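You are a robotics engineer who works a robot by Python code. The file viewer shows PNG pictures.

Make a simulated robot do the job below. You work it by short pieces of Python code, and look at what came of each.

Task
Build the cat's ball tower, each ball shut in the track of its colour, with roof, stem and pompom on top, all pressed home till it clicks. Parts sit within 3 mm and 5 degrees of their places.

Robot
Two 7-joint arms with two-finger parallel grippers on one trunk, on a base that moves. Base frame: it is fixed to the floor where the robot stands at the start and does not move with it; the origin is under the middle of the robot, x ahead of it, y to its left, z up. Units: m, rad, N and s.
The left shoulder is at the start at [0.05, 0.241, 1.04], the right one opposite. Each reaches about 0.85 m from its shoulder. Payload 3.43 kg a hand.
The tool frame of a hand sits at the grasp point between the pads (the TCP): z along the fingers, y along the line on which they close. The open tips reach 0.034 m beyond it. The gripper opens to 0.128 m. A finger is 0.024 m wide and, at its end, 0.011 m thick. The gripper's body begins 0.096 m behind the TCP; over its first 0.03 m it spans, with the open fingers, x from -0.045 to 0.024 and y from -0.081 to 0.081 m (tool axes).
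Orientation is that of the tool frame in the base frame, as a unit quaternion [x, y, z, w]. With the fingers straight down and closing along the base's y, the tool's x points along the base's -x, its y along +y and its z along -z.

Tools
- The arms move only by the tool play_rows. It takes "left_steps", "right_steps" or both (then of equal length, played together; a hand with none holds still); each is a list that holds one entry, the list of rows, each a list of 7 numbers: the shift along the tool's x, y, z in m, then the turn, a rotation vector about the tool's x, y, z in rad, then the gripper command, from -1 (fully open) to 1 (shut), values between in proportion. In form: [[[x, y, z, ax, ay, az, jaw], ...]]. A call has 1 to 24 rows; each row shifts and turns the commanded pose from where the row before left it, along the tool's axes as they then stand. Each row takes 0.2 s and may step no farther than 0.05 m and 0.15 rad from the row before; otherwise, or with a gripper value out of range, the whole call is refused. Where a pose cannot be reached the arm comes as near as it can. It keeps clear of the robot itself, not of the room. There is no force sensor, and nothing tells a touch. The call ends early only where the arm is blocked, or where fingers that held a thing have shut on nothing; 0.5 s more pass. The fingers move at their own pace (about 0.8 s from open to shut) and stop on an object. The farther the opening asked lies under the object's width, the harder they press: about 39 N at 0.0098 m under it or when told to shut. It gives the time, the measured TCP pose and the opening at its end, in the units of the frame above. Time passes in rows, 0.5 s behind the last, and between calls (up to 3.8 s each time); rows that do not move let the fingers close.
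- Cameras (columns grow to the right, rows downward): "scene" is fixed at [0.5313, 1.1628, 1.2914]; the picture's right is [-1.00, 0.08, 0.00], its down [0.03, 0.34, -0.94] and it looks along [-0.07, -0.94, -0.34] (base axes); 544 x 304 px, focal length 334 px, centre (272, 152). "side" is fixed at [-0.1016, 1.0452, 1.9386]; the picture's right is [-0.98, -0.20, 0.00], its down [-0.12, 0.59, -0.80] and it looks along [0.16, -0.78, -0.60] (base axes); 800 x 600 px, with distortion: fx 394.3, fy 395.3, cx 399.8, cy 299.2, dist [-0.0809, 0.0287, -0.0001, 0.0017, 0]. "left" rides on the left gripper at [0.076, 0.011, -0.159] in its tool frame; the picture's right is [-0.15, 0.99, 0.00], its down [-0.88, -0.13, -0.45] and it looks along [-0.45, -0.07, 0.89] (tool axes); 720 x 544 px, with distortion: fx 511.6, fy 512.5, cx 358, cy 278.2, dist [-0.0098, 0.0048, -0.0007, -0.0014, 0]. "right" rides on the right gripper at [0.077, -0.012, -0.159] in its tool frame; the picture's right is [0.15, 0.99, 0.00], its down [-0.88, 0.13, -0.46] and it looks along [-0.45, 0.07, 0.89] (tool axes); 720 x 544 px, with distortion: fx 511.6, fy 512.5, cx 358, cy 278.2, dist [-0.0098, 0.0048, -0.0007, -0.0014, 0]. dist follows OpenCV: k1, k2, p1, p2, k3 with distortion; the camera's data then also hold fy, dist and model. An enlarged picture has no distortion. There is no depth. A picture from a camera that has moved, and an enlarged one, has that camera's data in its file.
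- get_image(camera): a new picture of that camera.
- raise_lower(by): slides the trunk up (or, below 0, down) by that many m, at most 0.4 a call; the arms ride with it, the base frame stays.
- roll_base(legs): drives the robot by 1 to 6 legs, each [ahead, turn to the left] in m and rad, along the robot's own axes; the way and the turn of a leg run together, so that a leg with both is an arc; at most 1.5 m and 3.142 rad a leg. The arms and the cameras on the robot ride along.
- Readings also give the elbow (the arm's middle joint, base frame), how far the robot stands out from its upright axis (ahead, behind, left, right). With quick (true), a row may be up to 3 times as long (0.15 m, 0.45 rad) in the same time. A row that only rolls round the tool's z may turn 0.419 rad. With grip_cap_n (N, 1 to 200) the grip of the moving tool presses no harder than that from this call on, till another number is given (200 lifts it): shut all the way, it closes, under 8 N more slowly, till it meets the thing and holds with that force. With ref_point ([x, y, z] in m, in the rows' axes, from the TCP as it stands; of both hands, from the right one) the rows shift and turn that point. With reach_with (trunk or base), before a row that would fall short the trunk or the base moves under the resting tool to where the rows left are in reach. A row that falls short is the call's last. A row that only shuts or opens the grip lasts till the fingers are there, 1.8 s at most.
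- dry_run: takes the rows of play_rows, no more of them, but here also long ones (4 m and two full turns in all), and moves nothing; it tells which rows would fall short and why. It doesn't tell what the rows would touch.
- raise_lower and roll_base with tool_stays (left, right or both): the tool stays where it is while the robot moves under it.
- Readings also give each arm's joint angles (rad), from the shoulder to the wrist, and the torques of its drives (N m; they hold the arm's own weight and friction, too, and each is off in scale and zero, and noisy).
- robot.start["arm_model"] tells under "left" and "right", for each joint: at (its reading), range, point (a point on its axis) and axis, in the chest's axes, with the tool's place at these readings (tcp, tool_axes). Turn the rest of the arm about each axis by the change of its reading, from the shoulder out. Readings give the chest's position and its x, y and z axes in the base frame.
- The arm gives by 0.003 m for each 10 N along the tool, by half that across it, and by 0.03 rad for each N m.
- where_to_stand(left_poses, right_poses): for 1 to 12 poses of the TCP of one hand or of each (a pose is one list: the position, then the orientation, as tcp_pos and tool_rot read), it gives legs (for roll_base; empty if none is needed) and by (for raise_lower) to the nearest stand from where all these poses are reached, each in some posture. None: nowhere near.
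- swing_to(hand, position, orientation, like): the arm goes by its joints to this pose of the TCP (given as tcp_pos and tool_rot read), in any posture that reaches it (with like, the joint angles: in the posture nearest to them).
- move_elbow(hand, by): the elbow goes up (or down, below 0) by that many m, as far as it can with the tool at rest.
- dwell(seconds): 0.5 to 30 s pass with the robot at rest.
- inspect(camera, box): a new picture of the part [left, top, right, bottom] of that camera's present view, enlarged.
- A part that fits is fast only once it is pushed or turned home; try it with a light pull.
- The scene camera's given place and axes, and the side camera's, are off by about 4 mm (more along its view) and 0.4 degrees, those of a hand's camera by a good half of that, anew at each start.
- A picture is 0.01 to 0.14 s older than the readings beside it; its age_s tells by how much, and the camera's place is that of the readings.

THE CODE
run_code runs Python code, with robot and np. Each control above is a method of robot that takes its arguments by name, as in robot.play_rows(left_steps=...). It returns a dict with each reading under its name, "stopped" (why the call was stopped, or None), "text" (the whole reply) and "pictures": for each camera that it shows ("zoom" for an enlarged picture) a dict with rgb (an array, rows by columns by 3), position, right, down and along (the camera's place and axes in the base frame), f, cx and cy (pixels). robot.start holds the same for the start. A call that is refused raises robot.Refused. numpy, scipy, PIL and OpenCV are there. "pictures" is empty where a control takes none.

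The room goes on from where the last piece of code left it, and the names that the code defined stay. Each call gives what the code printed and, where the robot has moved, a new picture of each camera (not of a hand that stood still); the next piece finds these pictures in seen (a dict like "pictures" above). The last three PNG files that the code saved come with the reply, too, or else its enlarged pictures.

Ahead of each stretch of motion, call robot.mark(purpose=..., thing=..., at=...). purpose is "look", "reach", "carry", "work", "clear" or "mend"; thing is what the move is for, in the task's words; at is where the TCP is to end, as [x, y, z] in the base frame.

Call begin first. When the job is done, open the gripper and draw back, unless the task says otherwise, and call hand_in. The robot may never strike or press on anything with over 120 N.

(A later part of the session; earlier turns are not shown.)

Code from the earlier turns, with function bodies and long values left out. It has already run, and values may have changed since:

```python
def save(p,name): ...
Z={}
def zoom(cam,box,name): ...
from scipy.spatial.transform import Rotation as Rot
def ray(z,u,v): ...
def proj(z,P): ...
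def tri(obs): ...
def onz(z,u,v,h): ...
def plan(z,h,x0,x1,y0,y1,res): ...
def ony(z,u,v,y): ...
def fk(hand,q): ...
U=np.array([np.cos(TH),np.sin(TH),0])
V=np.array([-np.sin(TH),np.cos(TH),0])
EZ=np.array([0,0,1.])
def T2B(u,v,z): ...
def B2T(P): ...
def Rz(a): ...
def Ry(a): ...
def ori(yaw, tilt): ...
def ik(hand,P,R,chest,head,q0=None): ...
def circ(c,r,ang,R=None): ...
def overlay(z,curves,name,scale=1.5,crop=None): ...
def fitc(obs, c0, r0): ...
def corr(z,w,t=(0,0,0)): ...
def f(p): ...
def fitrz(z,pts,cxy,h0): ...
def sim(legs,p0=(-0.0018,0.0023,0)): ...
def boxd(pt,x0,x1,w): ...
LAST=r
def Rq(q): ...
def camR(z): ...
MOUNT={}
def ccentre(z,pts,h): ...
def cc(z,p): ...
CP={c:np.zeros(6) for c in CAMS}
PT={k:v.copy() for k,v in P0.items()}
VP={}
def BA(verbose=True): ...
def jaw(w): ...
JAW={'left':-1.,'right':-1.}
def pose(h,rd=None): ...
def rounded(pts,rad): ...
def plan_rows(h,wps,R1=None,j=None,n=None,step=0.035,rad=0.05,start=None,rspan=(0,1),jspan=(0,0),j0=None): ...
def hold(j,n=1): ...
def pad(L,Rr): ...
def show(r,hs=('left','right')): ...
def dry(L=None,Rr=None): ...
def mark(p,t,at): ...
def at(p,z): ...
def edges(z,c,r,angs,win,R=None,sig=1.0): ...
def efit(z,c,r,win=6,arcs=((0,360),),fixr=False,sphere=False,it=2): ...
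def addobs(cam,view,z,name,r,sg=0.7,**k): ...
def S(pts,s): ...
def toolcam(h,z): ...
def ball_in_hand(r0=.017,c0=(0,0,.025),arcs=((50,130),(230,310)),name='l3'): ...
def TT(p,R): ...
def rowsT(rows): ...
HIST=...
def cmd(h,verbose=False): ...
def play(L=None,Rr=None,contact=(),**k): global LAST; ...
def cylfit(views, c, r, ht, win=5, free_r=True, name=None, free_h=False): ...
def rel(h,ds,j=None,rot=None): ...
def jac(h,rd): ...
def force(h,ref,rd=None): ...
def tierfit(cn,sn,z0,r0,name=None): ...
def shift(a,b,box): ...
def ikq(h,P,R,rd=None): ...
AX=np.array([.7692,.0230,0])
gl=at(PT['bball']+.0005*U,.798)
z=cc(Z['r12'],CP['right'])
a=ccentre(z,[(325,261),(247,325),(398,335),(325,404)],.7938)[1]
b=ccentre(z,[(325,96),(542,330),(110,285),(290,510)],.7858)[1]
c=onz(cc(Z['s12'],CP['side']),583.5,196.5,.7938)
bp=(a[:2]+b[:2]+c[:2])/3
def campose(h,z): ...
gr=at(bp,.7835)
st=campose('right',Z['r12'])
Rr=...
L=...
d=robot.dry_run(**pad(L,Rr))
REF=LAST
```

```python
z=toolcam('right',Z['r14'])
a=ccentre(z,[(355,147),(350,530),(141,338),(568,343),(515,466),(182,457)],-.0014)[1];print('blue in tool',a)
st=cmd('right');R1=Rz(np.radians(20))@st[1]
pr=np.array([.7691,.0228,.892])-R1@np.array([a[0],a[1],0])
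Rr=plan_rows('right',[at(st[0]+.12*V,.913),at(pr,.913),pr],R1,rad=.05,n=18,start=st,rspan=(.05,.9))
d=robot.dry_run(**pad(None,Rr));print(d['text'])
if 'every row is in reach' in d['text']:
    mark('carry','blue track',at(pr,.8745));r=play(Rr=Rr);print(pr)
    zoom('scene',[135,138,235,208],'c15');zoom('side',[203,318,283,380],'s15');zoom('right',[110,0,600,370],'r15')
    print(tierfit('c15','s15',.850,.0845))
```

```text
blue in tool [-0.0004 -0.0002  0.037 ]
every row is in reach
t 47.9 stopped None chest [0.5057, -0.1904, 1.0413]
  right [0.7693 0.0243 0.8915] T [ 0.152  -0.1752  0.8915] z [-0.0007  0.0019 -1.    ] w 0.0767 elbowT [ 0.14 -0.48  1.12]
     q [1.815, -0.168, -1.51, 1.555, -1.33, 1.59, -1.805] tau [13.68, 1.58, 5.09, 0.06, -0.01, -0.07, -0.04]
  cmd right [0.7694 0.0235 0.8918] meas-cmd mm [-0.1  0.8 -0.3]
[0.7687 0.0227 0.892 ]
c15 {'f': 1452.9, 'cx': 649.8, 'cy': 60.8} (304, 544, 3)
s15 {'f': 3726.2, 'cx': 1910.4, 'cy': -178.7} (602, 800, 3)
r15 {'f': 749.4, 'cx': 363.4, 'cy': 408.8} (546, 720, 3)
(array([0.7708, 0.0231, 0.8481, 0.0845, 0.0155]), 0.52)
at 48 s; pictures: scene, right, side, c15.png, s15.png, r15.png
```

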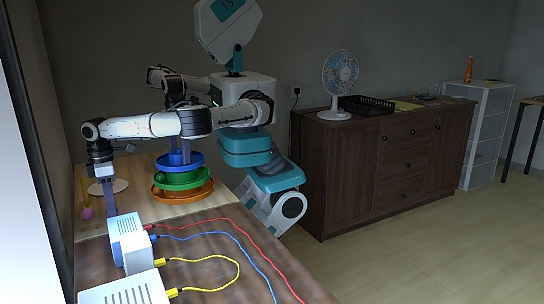

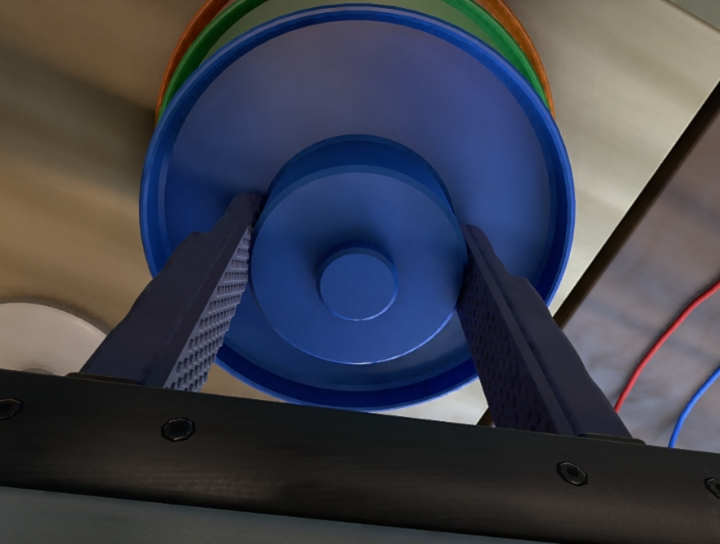

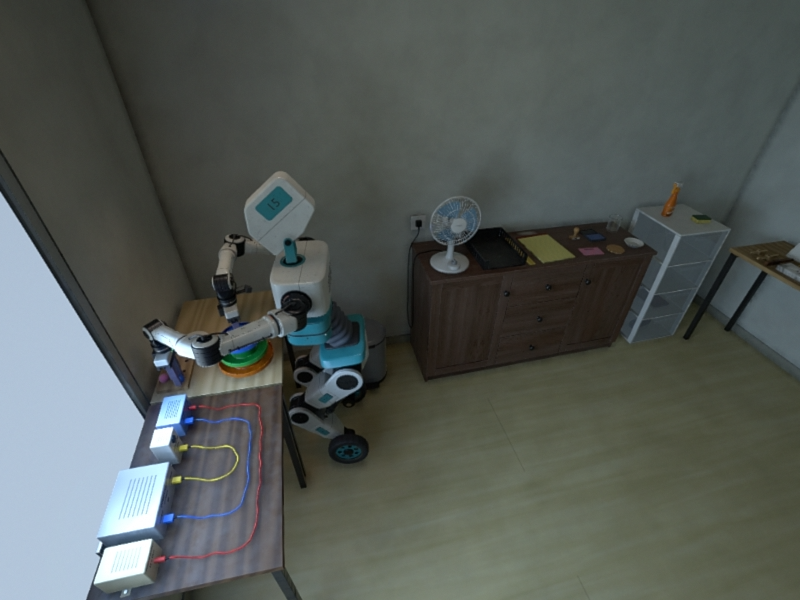

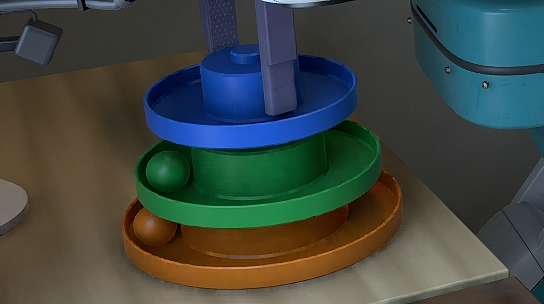

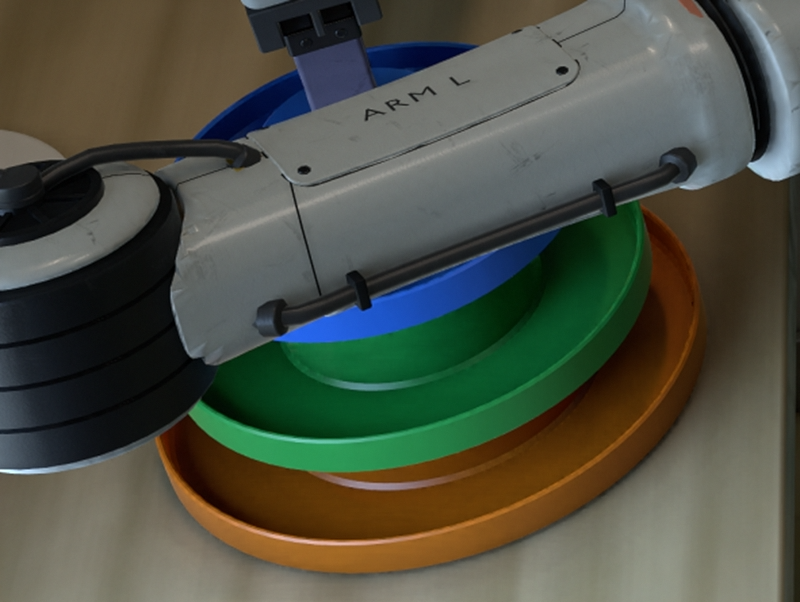

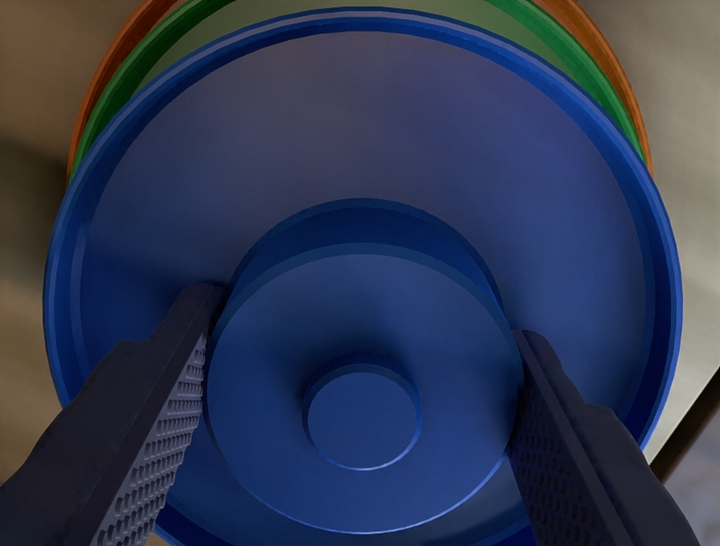

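```python
z=cc(Z['r15'],CP['right']);Es=[]
cb,rb,E,m=efit(z,[.7695,.0235,.8645],.084,win=6,arcs=((140,300),));print('blue',cb,rb,m);Es.append(E)
cg,rg,E,m=efit(z,[.769,.023,.8025],rb+.015,win=6,arcs=((158,190),(250,285)),fixr=True);print('green',cg,rg,m);Es.append(E)
co,ro,E,m=efit(z,[.769,.023,.7575],rb+.03,win=6,arcs=((145,178),(262,295)),fixr=True);print('orange',co,ro,m);Es.append(E)
overlay(z,Es,'r15.png',2,crop=(0,0,720,330))
```

```text
blue [0.7702 0.0245 0.8645] 0.08403642645721195 0.6844007558203067
green [0.7682 0.023  0.8025] 0.09903642645721195 0.6566483936731291
orange [0.7685 0.0249 0.7575] 0.11403642645721195 0.2810388994527123
at 48 s; pictures: r15.png
```

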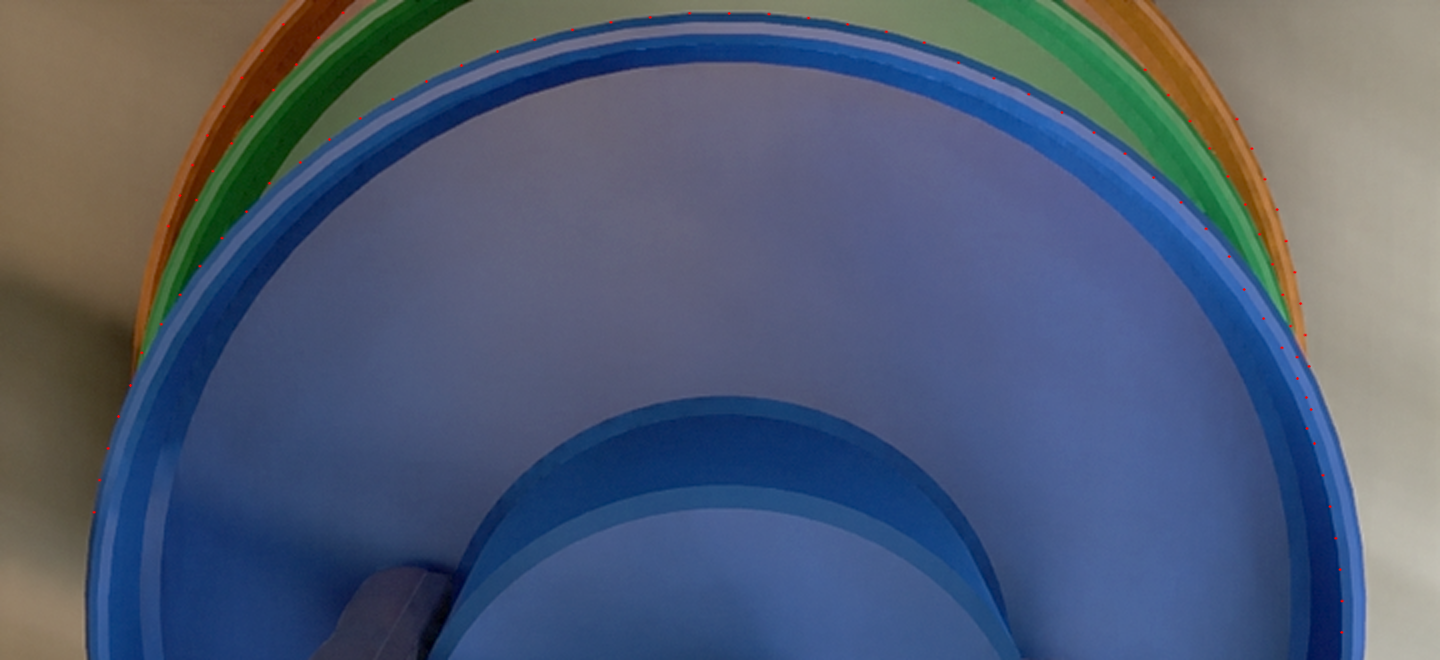

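```python
REF=LAST
mark('carry','blue track',at(AX,.877))
r=play(Rr=rel('right',[(-.001,-.0005,-.004),(0,0,-.004),(0,0,-.004),(0,0,-.003)]),contact=('right',));F=force('right',REF);print('F',F)
zoom('scene',[135,138,235,208],'c16');print('blue',shift('c15','c16',(150,100,350,150)),'orange',shift('c15','c16',(130,250,390,288)))
if F[2]>-7 and pose('right')[0][2]<.8795:
    mark('work','blue track',at(AX,.8745))
    r=play(Rr=rel('right',[(0,0,-.003)]*4),contact=('right',));print('F',force('right',REF))
    zoom('scene',[135,138,235,208],'c17');zoom('side',[203,318,283,380],'s17');print('blue',shift('c16','c17',(150,115,350,165)),tierfit('c17','s17',.8326,.0845))
```

```text
t 49.0 stopped None chest [0.5058, -0.1904, 1.0412]
  right [0.768  0.0222 0.8768] T [ 0.1499 -0.1766  0.8768] z [-0.0026  0.0012 -1.    ] w 0.0767 elbowT [ 0.14 -0.48  1.11]
     q [1.794, -0.166, -1.534, 1.569, -1.351, 1.567, -1.798] tau [13.54, 1.62, 5.26, -0.05, -0.33, -0.29, -0.08]
  cmd right [0.7684 0.023  0.8768] meas-cmd mm [-0.4 -0.8 -0. ]
F [ 0.2  1.2 -0.4]
c16 {'f': 1452.9, 'cx': 649.8, 'cy': 60.8} (304, 544, 3)
blue ((np.int64(3), np.int64(14)), np.float32(0.8792703)) orange (array([-0.,  0.]), 1.0)
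t 50.0 stopped None chest [0.505, -0.1914, 1.0413]
  right [0.7689 0.023  0.8742] T [ 0.1511 -0.1763  0.8742] z [ 0.0031  0.0032 -1.    ] w 0.0767 elbowT [ 0.14 -0.48  1.11]
     q [1.789, -0.168, -1.539, 1.571, -1.358, 1.564, -1.794] tau [6.6, -0.51, 0.29, 0.39, -0.28, -0.77, -0.07]
  cmd right [0.7684 0.023  0.8648] meas-cmd mm [ 0.5 -0.   9.4]
F [ -0.9   5.3 -21.8]
c17 {'f': 1452.9, 'cx': 649.8, 'cy': 60.8} (304, 544, 3)
s17 {'f': 3726.2, 'cx': 1910.4, 'cy': -178.7} (602, 800, 3)
blue (array([1.2, 2.3]), 0.99) (array([0.7701, 0.0236, 0.8324, 0.0845, 0.0155]), 0.37)
at 50 s; pictures: scene, right, side, c16.png, c17.png, s17.png
```

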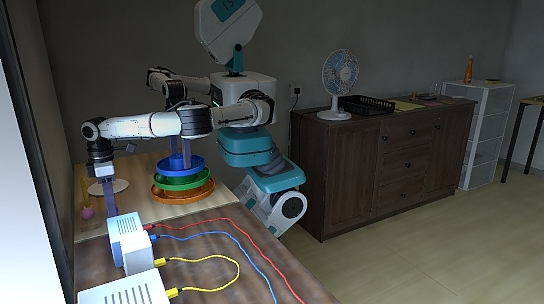

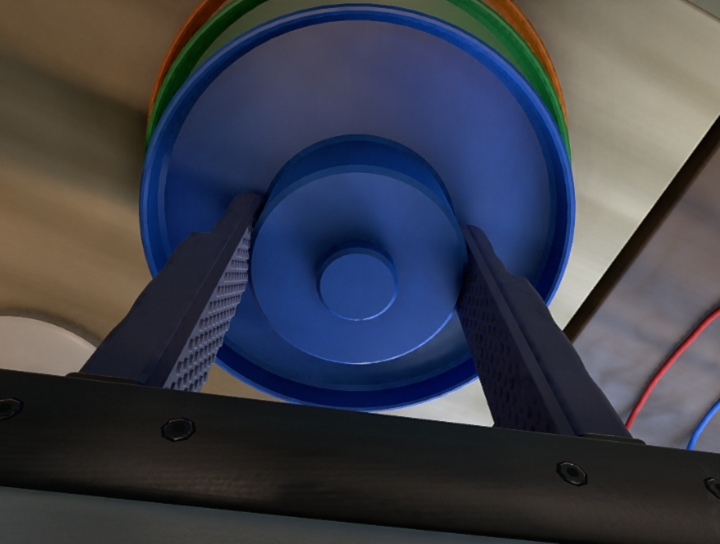

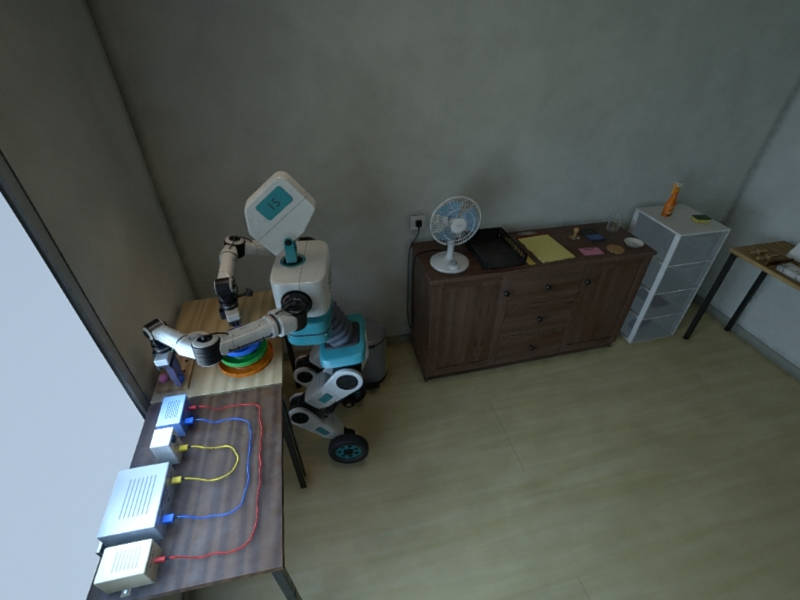

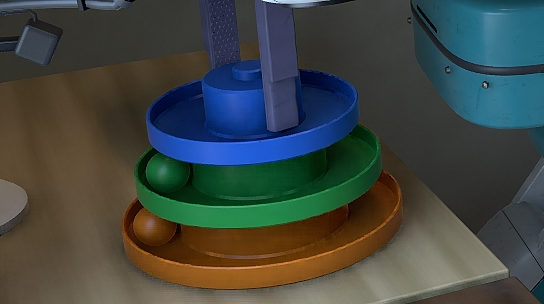

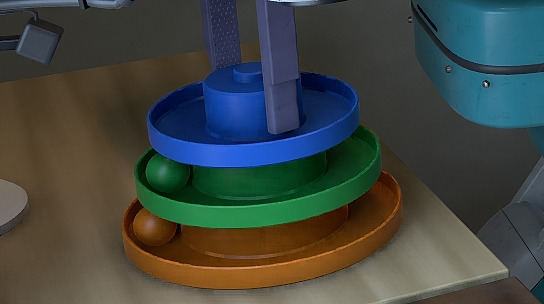

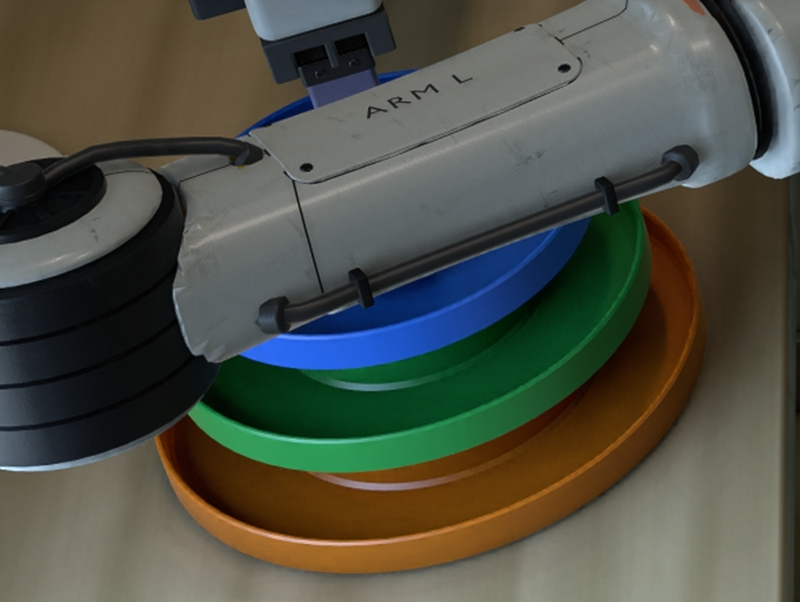

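```python
mark('work','blue track',at(AX,.879))
r=play(Rr=rel('right',[(0,0,.006),(0,0,.005),(0,0,.003)]),contact=('right',));print('F',force('right',REF))
zoom('scene',[135,138,235,208],'c18');print('blue',shift('c17','c18',(150,115,350,165)),'orange',shift('c17','c18',(130,250,390,288)))
```

```text
t 51.0 stopped None chest [0.5065, -0.1909, 1.0407]
  right [0.7698 0.0214 0.8765] T [ 0.1512 -0.1781  0.8765] z [-0.0032  0.0031 -1.    ] w 0.0767 elbowT [ 0.14 -0.48  1.11]
     q [1.792, -0.162, -1.532, 1.571, -1.351, 1.569, -1.799] tau [15.86, 1.69, 6.46, -0.23, 0.04, 0.0, -0.09]
  cmd right [0.7684 0.023  0.8788] meas-cmd mm [ 1.4 -1.6 -2.3]
F [-0.  -0.4  6. ]
c18 {'f': 1452.9, 'cx': 649.8, 'cy': 60.8} (304, 544, 3)
blue (array([-2.6, -2.9]), 1.0) orange (array([-0.9, -2.6]), 0.95)
at 51 s; pictures: scene, side, c18.png
```

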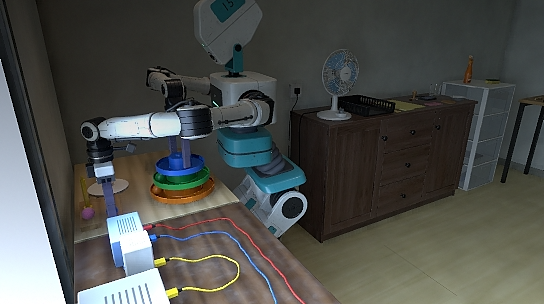

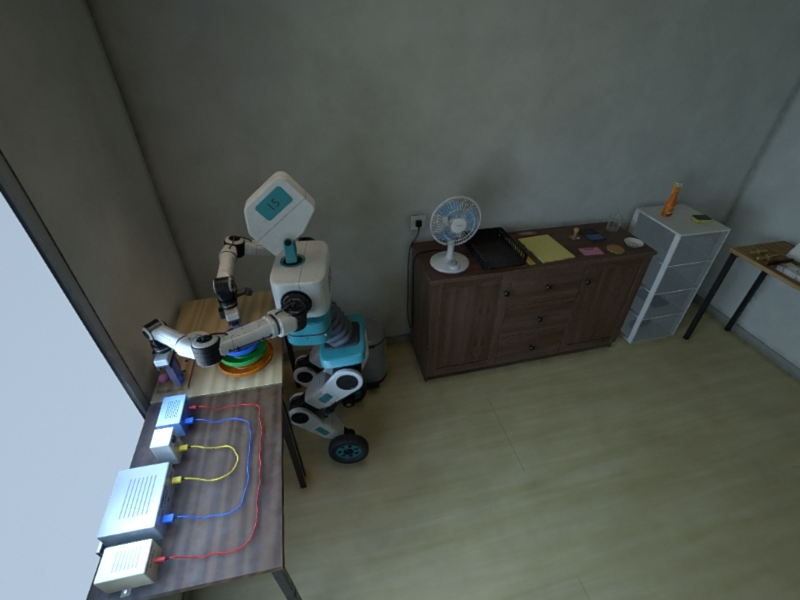

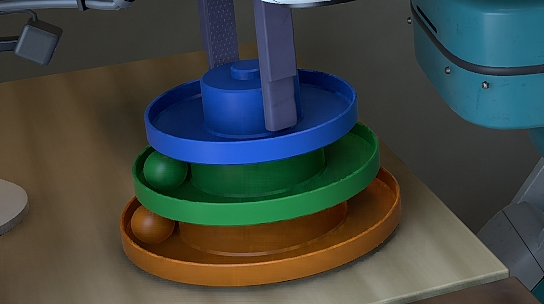

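```python
p0,R0=cmd('right');pd=p0-0.005*EZ;p1=at(p0+0.015*U-0.01*V,.945)
Rr=rel('right',[(0,0,-.003),(0,0,-.002)])+hold(1,1)+hold(jaw(.098),1)+plan_rows('right',[at(p0,.938),p1],ori(15,0),n=4,rad=.02,start=(pd,R0),j0=jaw(.098))
mark('clear','blue track',p1)
r=play(Rr=Rr)
zoom('scene',[135,138,235,208],'c19');zoom('side',[203,318,283,380],'s19');zoom('right',[260,80,480,280],'r19')
print(tierfit('c19','s19',.8326,.0845))
z=cc(Z['r2k'],CP['right']+VP['r2']);c=PT['roofhole'][:2]
print('knob foot',[[round(np.linalg.norm(onz(z,*p,h)[:2]-c),4) for p in[(403,290),(440,190),(520,110),(640,72)]] for h in(.753,.755,.757)])
print('knob top',[[round(np.linalg.norm(onz(z,*p,h)[:2]-c),4) for p in[(464,340),(510,222),(590,152),(700,114)]] for h in(.768,)])
print('disc',fitrz(cc(Z['s_small'],CP['side']),[(329,178),(410,235),(540,201),(619,105),(535,52),(400,88)],c,.75))
```

```text
t 53.4 stopped None chest [0.5063, -0.191, 1.0408]
  right [0.7876 0.0208 0.9464] T [ 0.1671 -0.1861  0.9464] z [ 0.0012  0.0026 -1.    ] w 0.0987 elbowT [ 0.13 -0.48  1.14]
     q [1.888, -0.148, -1.424, 1.468, -1.269, 1.693, -1.878] tau [14.18, 1.49, 4.71, -0.18, 0.02, 0.04, -0.06]
  cmd right [0.7868 0.0204 0.9455] meas-cmd mm [0.8 0.4 0.9]
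c19 {'f': 1452.9, 'cx': 649.8, 'cy': 60.8} (304, 544, 3)
s19 {'f': 3726.2, 'cx': 1910.4, 'cy': -178.7} (602, 800, 3)
r19 {'f': 1397.8, 'cx': 326.5, 'cy': 541.4} (546, 720, 3)
(array([0.771 , 0.024 , 0.8328, 0.0845, 0.0155]), 0.41)
knob foot [[np.float64(0.0181), np.float64(0.0175), np.float64(0.0182), np.float64(0.019)], [np.float64(0.0192), np.float64(0.019), np.float64(0.0197), np.float64(0.0197)], [np.float64(0.0202), np.float64(0.0205), np.float64(0.0211), np.float64(0.0205)]]
knob top [[np.float64(0.0199), np.float64(0.0203), np.float64(0.0204), np.float64(0.0202)]]
disc (array([0.0704, 0.7503]), np.float64(0.0005))
at 53 s; pictures: scene, right, side, c19.png, s19.png, r19.png
```

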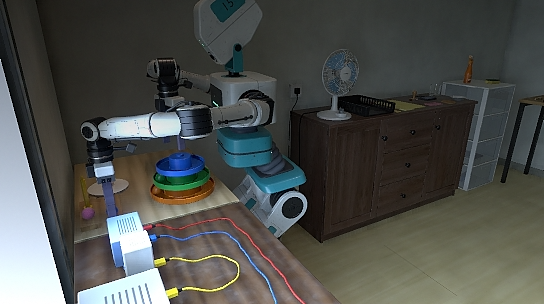

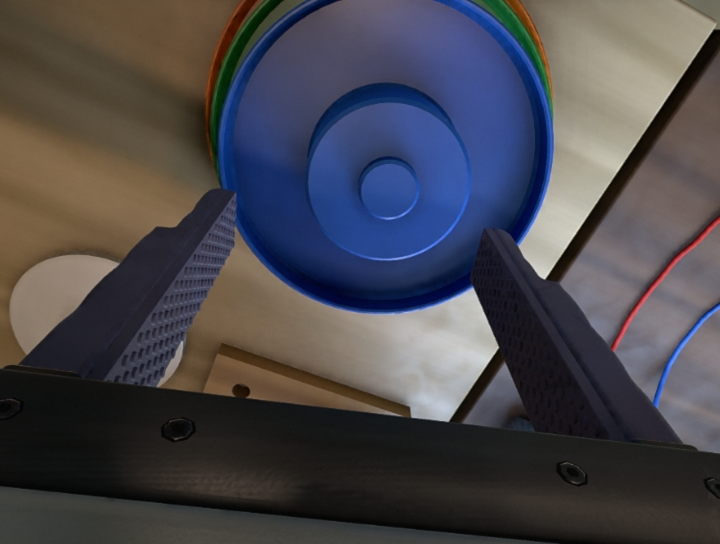

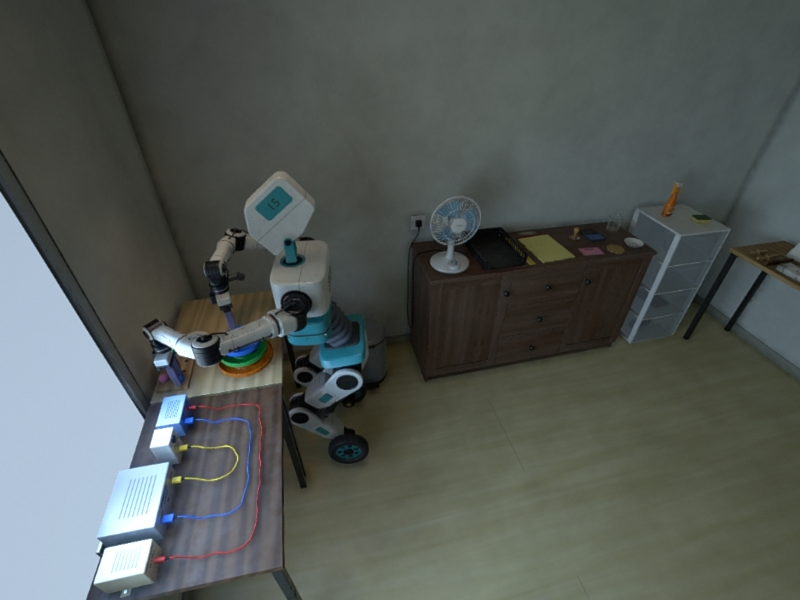

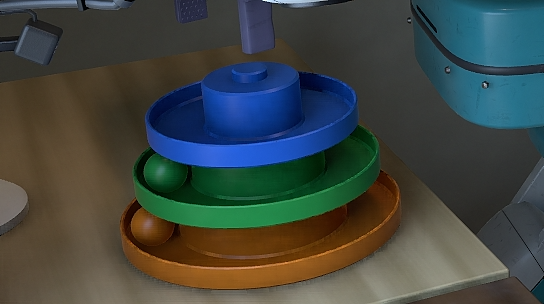

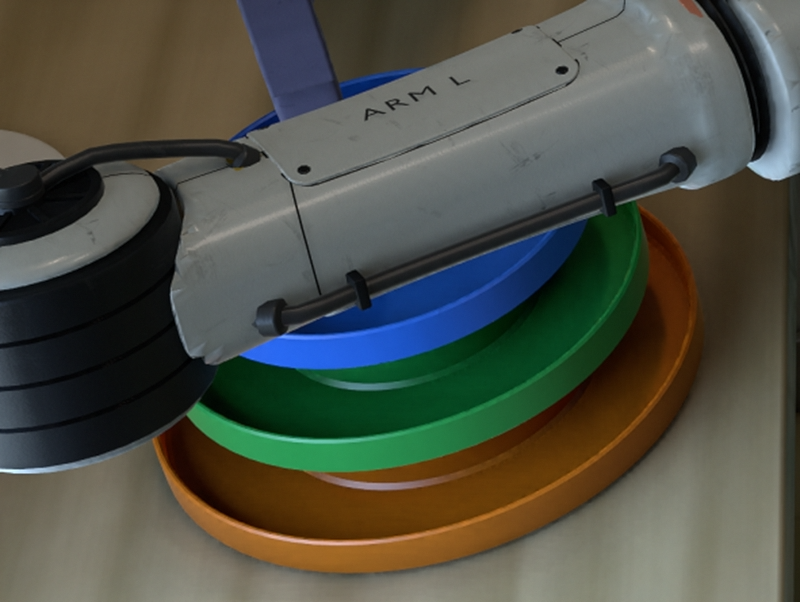

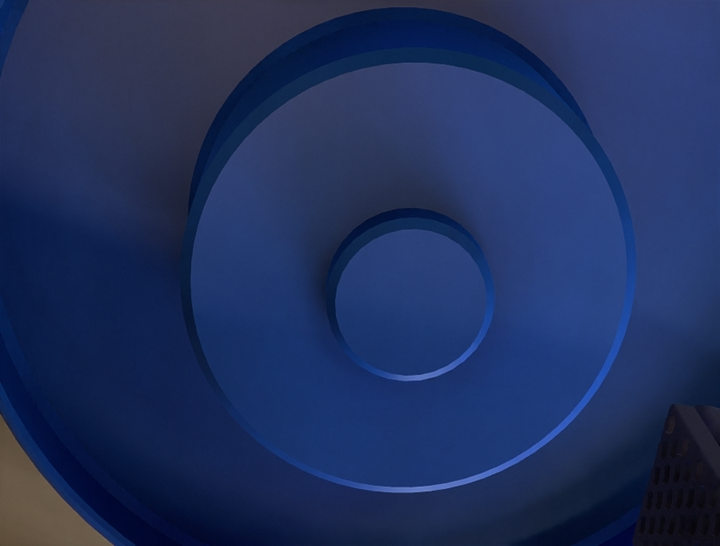

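```python
z=cc(Z['r19'],CP['right'])
a=ccentre(z,[(411,229),(410,375),(335,303),(486,303)],.8838)[1];b=ccentre(z,[(411,62),(408,487),(191,277),(628,272)],.8758)[1];print(a,b)
cb_=ball_in_hand(c0=(.002,0,.025),name='l19')
AX=np.array([.7705,.0235,0])
pl=at(AX+(0.060+.0012)*U,.8785);st=cmd('left')
L=hold(JAW['left'],3)+plan_rows('left',[at(st[0],.85),T2B(.3,-.10,.94),at(pl,.94),pl],ori(0,0),rad=.04,n=15,start=st)
st=cmd('right');gr=at(PT['roofhole']+.0005*U,.7915)
Rr=plan_rows('right',[T2B(.25,-.26,.945),at(gr,.86),gr],ori(0,0),jaw(.062),rad=.045,n=15,start=st,rspan=(0,.8),jspan=(.1,.5))+hold(jaw(.062),2)+hold(1,1)
d=robot.dry_run(**pad(L,Rr));print(d['text'])
if 'every row is in reach' in d['text']:
    mark('carry','blue ball',pl);r=play(L,Rr);print(pl,gr)
    zoom('scene',[135,138,235,208],'c20');zoom('right',[260,160,460,330],'r20');zoom('left',[170,0,530,300],'l20')
```

```text
[0.7708 0.0238 0.0125] [0.7707 0.024  0.037 ]
l19 {'f': 1999.4, 'cx': 371.5, 'cy': 422.2} (546, 720, 3)
ball in tool [0.0021 0.0001 0.0251] 0.01698498369170751 0.2545051449465877 by size [0.002  0.0001 0.0252]
every row is in reach
t 57.9 stopped None chest [0.5063, -0.1902, 1.0426]
  left [0.827  0.0491 0.8796] T [ 0.2148 -0.1768  0.8796] z [ 0.002   0.0004 -1.    ] w 0.0327 elbowT [0.17 0.12 1.13]
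     q [1.939, 0.691, -1.737, 2.053, -1.288, 1.506, -1.674] tau [11.87, -0.53, 6.31, -1.87, 0.0, -0.16, 0.0]
  right [ 1.0497 -0.0083  0.7895] T [ 0.3931 -0.322   0.7895] z [-0.0039 -0.0009 -1.    ] w 0.0385 elbowT [ 0.15 -0.5   1.04]
     q [1.567, -0.101, -1.642, 0.726, -1.518, 1.524, -2.454] tau [19.41, -0.75, 3.31, 0.6, 0.08, 0.05, -0.12]
  cmd left [0.8262 0.0491 0.8787] meas-cmd mm [0.8 0.  0.9]
  cmd right [ 1.0501 -0.0081  0.7909] meas-cmd mm [-0.4 -0.2 -1.4]
[0.8261 0.0491 0.8785] [ 1.0503 -0.0081  0.7915]
c20 {'f': 1452.9, 'cx': 649.8, 'cy': 60.8} (304, 544, 3)
r20 {'f': 1645.7, 'cx': 353.2, 'cy': 379.7} (546, 720, 3)
l20 {'f': 930.9, 'cx': 373.6, 'cy': 506.6} (546, 720, 3)
at 58 s; pictures: scene, right, left, side, c20.png, r20.png, l20.png
```

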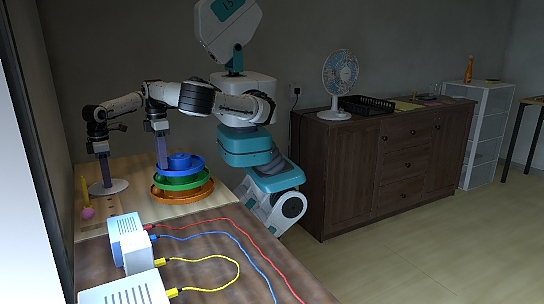

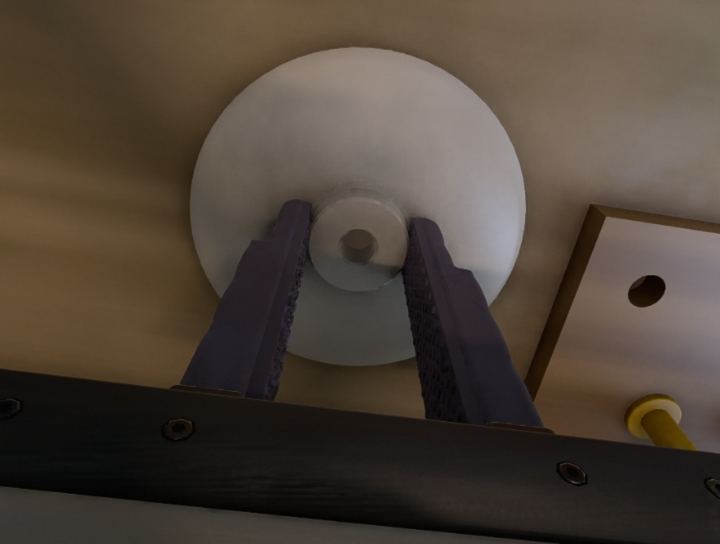

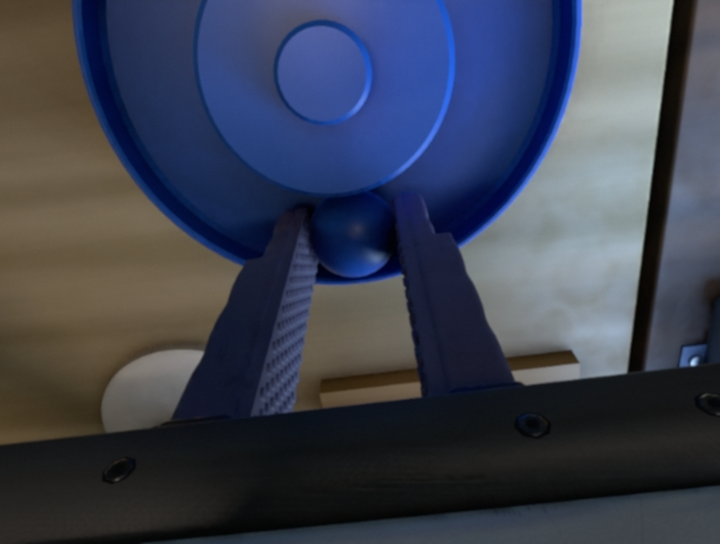

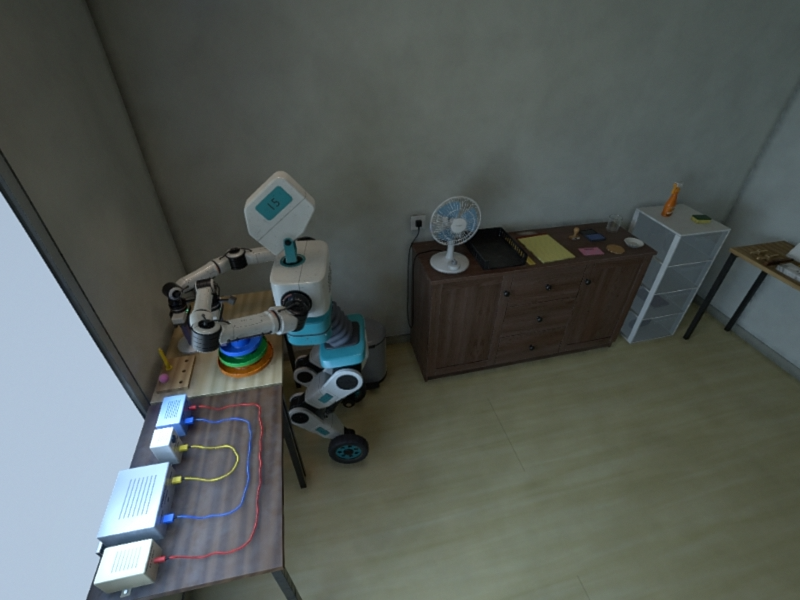

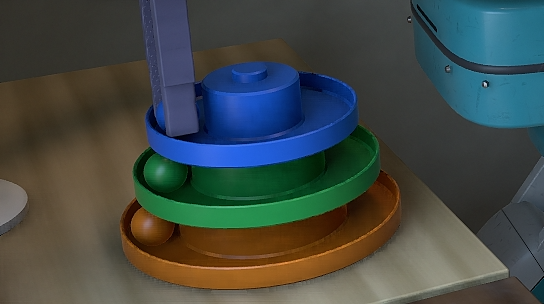

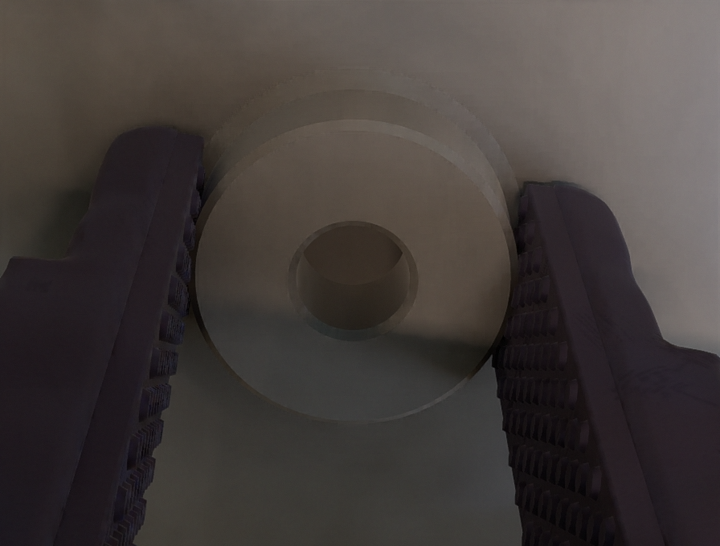

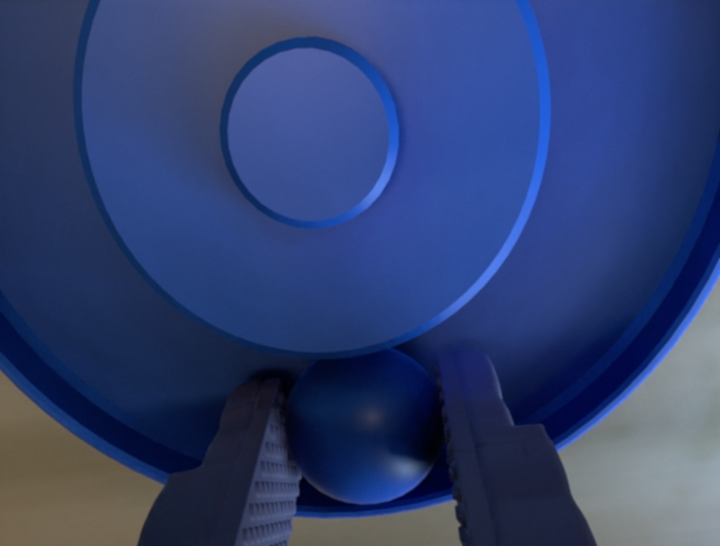

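```python
z=cc(Z['l20'],CP['left']);AXL=ccentre(z,[(310,48),(311,221),(228,135),(391,133)],.8838)[1];print('peg by left',AXL)
z=toolcam('right',Z['r20'])
a=ccentre(z,[(353,130),(350,421),(197,275),(511,275)],.0215)[1];b=ccentre(z,[(353,220),(353,340),(288,281),(418,281)],.0215)[1];print('roof in tool',a,b);RT=(a+b)/2
def onv(z,u,v,val):
    o,d=ray(z,u,v);return B2T(o+d*(val-B2T(o)[1])/(d@V))
z=cc(Z['s_gb'],CP['side']);print('room corner',onv(z,62,0,-.895),onv(z,148,212,-.895))
p0,R0=cmd('left');p1=at(p0+0.01*U+.015*V,.948)
L=hold(jaw(.041),1)+plan_rows('left',[at(p0,.935),p1],ori(0,0),rad=.02,n=4,start=(p0,R0),j0=jaw(.041))
mark('clear','blue ball',p1)
r=play(L)
zoom('right',[590,360,720,470],'r21');zoom('scene',[60,165,130,225],'c21');zoom('side',[145,335,205,395],'s21')
```

```text
peg by left [0.7708 0.0231 0.0126]
roof in tool [0.0006 0.     0.0191] [ 0.0007 -0.0001  0.0079]
room corner [ 0.5284 -0.895   0.7564] [ 0.5274 -0.895   0.5855]
t 59.9 stopped None chest [0.5063, -0.1902, 1.0426]
  left [0.8292 0.0681 0.9501] T [ 0.2247 -0.1605  0.9501] z [ 0.0028 -0.0035 -1.    ] w 0.0408 elbowT [0.15 0.13 1.15]
     q [2.033, 0.724, -1.637, 1.958, -1.159, 1.662, -1.761] tau [11.43, -1.38, 5.94, -2.48, 0.02, -0.12, 0.05]
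  cmd left [0.829  0.0671 0.9483] meas-cmd mm [0.2 1.  1.8]
r21 {'f': 2518.5, 'cx': -1090.8, 'cy': -403.9} (546, 720, 3)
c21 {'f': 1695.0, 'cx': 1168.8, 'cy': -65.9} (304, 544, 3)
s21 {'f': 3782.4, 'cx': 2625.4, 'cy': -350.3} (602, 800, 3)
at 60 s; pictures: scene, left, side, r21.png, c21.png, s21.png
```

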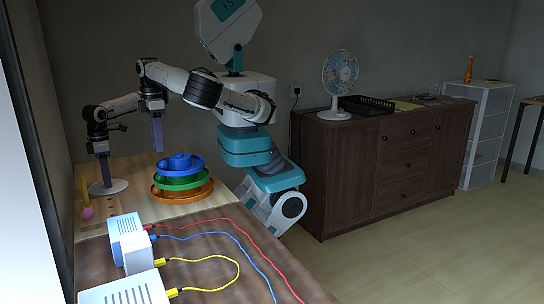

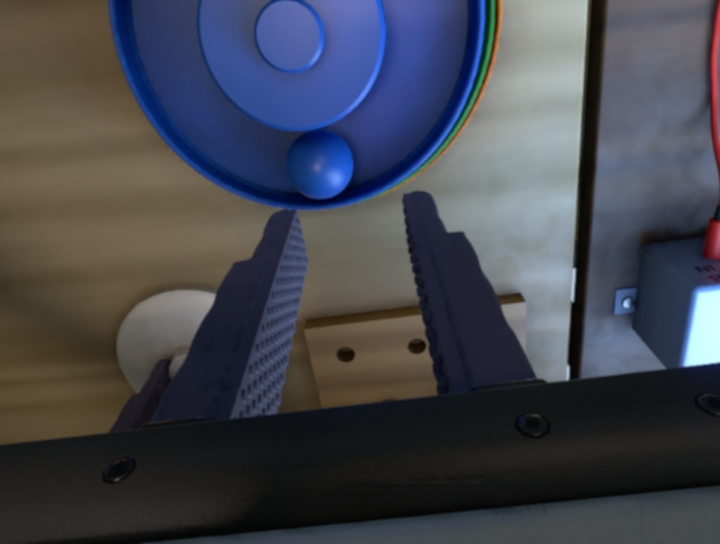

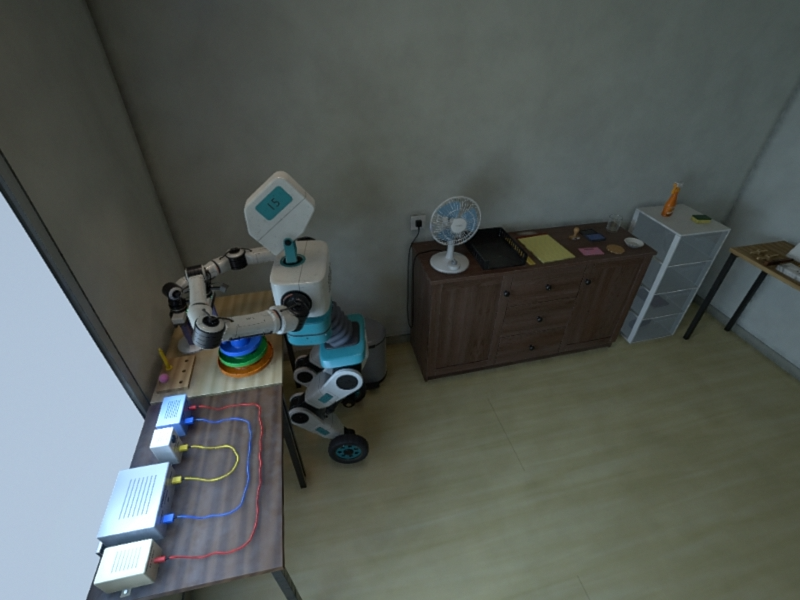

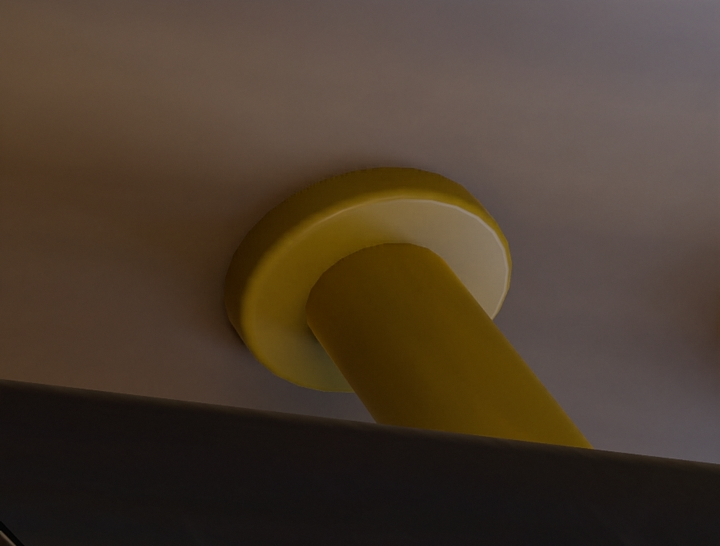

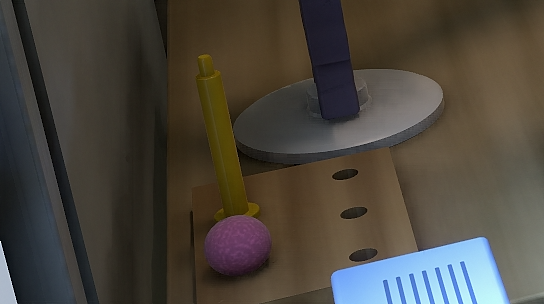

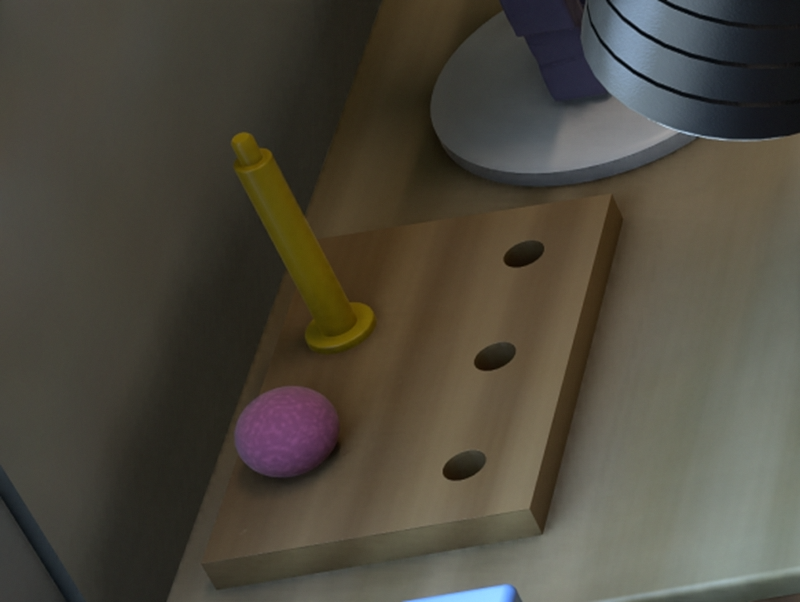

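```python
z=cc(Z['r21'],CP['right']);print('collar',ccentre(z,[(245,315),(290,240),(390,200),(470,218),(507,275),(330,390)],.761)[1])
print('top',tri([(cc(Z['s21'],CP['side']),242,139),(cc(Z['c21'],CP['scene']),204,57.5)]),PT['stemtop'])
def traj(h,rows,st):
    T=TT(*st);A=np.array(LAST['chest axes']);q=LAST[h+'_joint angles'];out=[]
    for w in rows:
        T=T@rowsT([w]);q,e,pts=ik(h,T[:3,3],T[:3,:3],np.array(LAST['chest position']),np.arctan2(A[0,1],A[0,0]),q)
        tp=lambda p:T[:3,:3]@np.array(p)+T[:3,3]
        S_=[(a+(b-a)*t,r) for a,b,r in[(pts[1],pts[3],.06),(pts[3],pts[5],.05),(pts[5],tp((0,0,-.11)),.045),(tp((-.01,-.06,-.12)),tp((-.01,.06,-.12)),.04),(tp((.076,0,-.16)),tp((.08,0,-.17)),.025)] for t in np.linspace(0,1,7)]
        out.append((S_,q,e))
    return out
def gap(L,Rr):
    k=pad(L,Rr);a=traj('left',k['left_steps'][0],cmd('left'));b=traj('right',k['right_steps'][0],cmd('right'))
    print('gap',[round(float(min(np.linalg.norm(p-q)-r-s for p,r in x[0] for q,s in y[0])),3) for x,y in zip(a,b)]);print(a[-1][1].round(2),b[-1][1].round(2))
gs=at(PT['stemtop']-.003*U,.845);st=cmd('left')
L=plan_rows('left',[T2B(.31,-.075,.95),T2B(.40,-.13,.92),at(gs-.03*U,.885),gs],ori(0,15),jaw(.045),rad=.04,n=17,start=st,rspan=(.1,.8))+hold(jaw(.045),1)
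st=cmd('right');R1=Rz(np.radians(15))@st[1];pr=np.array([.7705,.0233,.943])-R1@np.array([RT[0],RT[1],0])
Rr=hold(1,1)+plan_rows('right',[at(st[0],.83),T2B(.27,-.35,.962),at(pr,.962),pr],R1,rad=.045,n=21,start=st,rspan=(.15,.9))
gap(L,Rr);print(robot.dry_run(**pad(L,Rr))['text'])
```

```text
collar [1.0492 0.1634 0.0123]
top (array([1.0493, 0.1639, 0.8681]), [0.0, 0.0]) [1.0489 0.1639 0.8683]
gap [0.091, 0.092, 0.095, 0.095, 0.091, 0.077, 0.061, 0.046, 0.04, 0.045, 0.057, 0.071, 0.057, 0.057, 0.072, 0.075, 0.076, 0.073, 0.072, 0.068, 0.053, 0.053]
[ 1.75  0.48 -1.77  1.28 -1.59  1.35 -2.2 ] [ 1.96 -0.16 -1.49  1.49 -1.18  1.61 -1.86]
every row is in reach
at 60 s; pictures: scene, side
```

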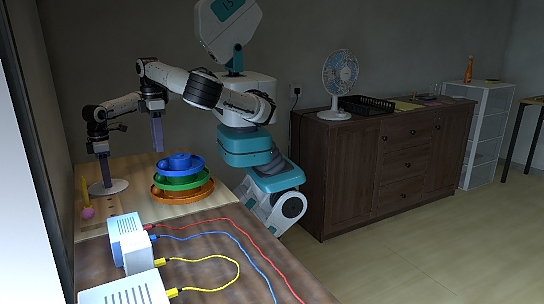

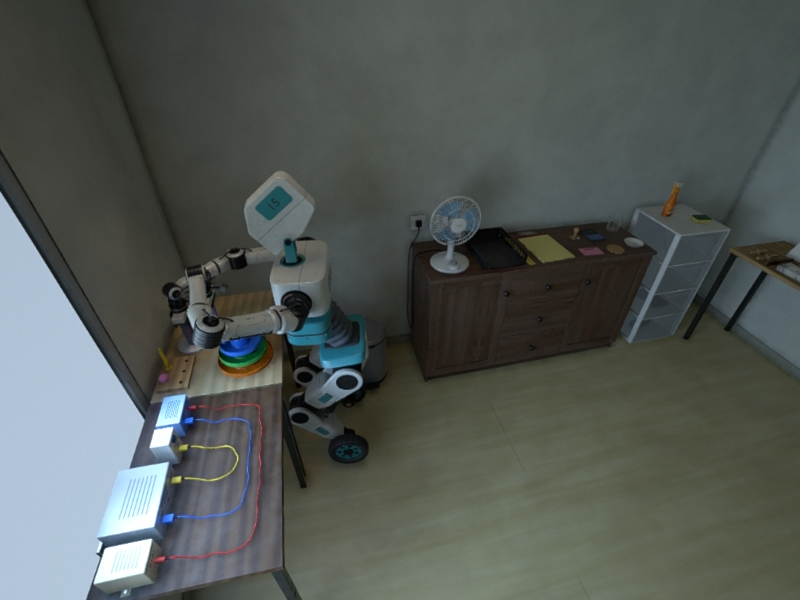

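```python
st=cmd('left')
L=plan_rows('left',[T2B(.31,-.065,.95),T2B(.40,-.12,.925),at(gs-.033*U,.89),gs],ori(0,15),jaw(.045),rad=.04,n=18,start=st,rspan=(.1,.8))
st=cmd('right')
Rr=hold(1,1)+plan_rows('right',[at(st[0],.83),T2B(.27,-.36,.962),at(pr,.962),pr],R1,rad=.045,n=21,start=st,rspan=(.15,.9))
d=robot.dry_run(**pad(L,Rr));print(d['text'])
if 'every row is in reach' in d['text']:
    mark('carry','roof',at(pr,.9255));r=play(L,Rr);print(gs,pr)
    zoom('scene',[135,130,235,208],'c22');zoom('side',[200,310,283,380],'s22');zoom('right',[160,0,560,380],'r22')
```

```text
every row is in reach
t 64.7 stopped None chest [0.5063, -0.1902, 1.0425]
  left [1.0447 0.1626 0.8432] T [ 0.46   -0.1647  0.8432] z [ 0.2369  0.1049 -0.9659] w 0.0454 elbowT [0.2  0.06 1.09]
     q [1.745, 0.49, -1.766, 1.281, -1.6, 1.349, -2.201] tau [16.54, 0.4, 6.65, -1.0, -0.25, -0.34, 0.01]
  right [0.7726 0.0229 0.9433] T [ 0.1544 -0.1779  0.9433] z [-0.0007  0.0019 -1.    ] w 0.0385 elbowT [ 0.13 -0.48  1.14]
     q [1.901, -0.168, -1.431, 1.492, -1.253, 1.672, -1.845] tau [13.05, 2.1, 4.97, -0.11, 0.06, -0.05, -0.08]
  cmd left [1.0461 0.1627 0.8448] meas-cmd mm [-1.4 -0.1 -1.6]
  cmd right [0.7712 0.0236 0.9431] meas-cmd mm [ 1.4 -0.7  0.2]
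[1.0462 0.1627 0.845 ] [0.771  0.0238 0.943 ]
c22 {'f': 1303.9, 'cx': 611.1, 'cy': 85.7} (304, 544, 3)
s22 {'f': 3302.8, 'cx': 1752.1, 'cy': -90.7} (602, 800, 3)
r22 {'f': 734.6, 'cx': 356.3, 'cy': 399.9} (546, 720, 3)
at 65 s; pictures: scene, right, left, side, c22.png, s22.png, r22.png
```

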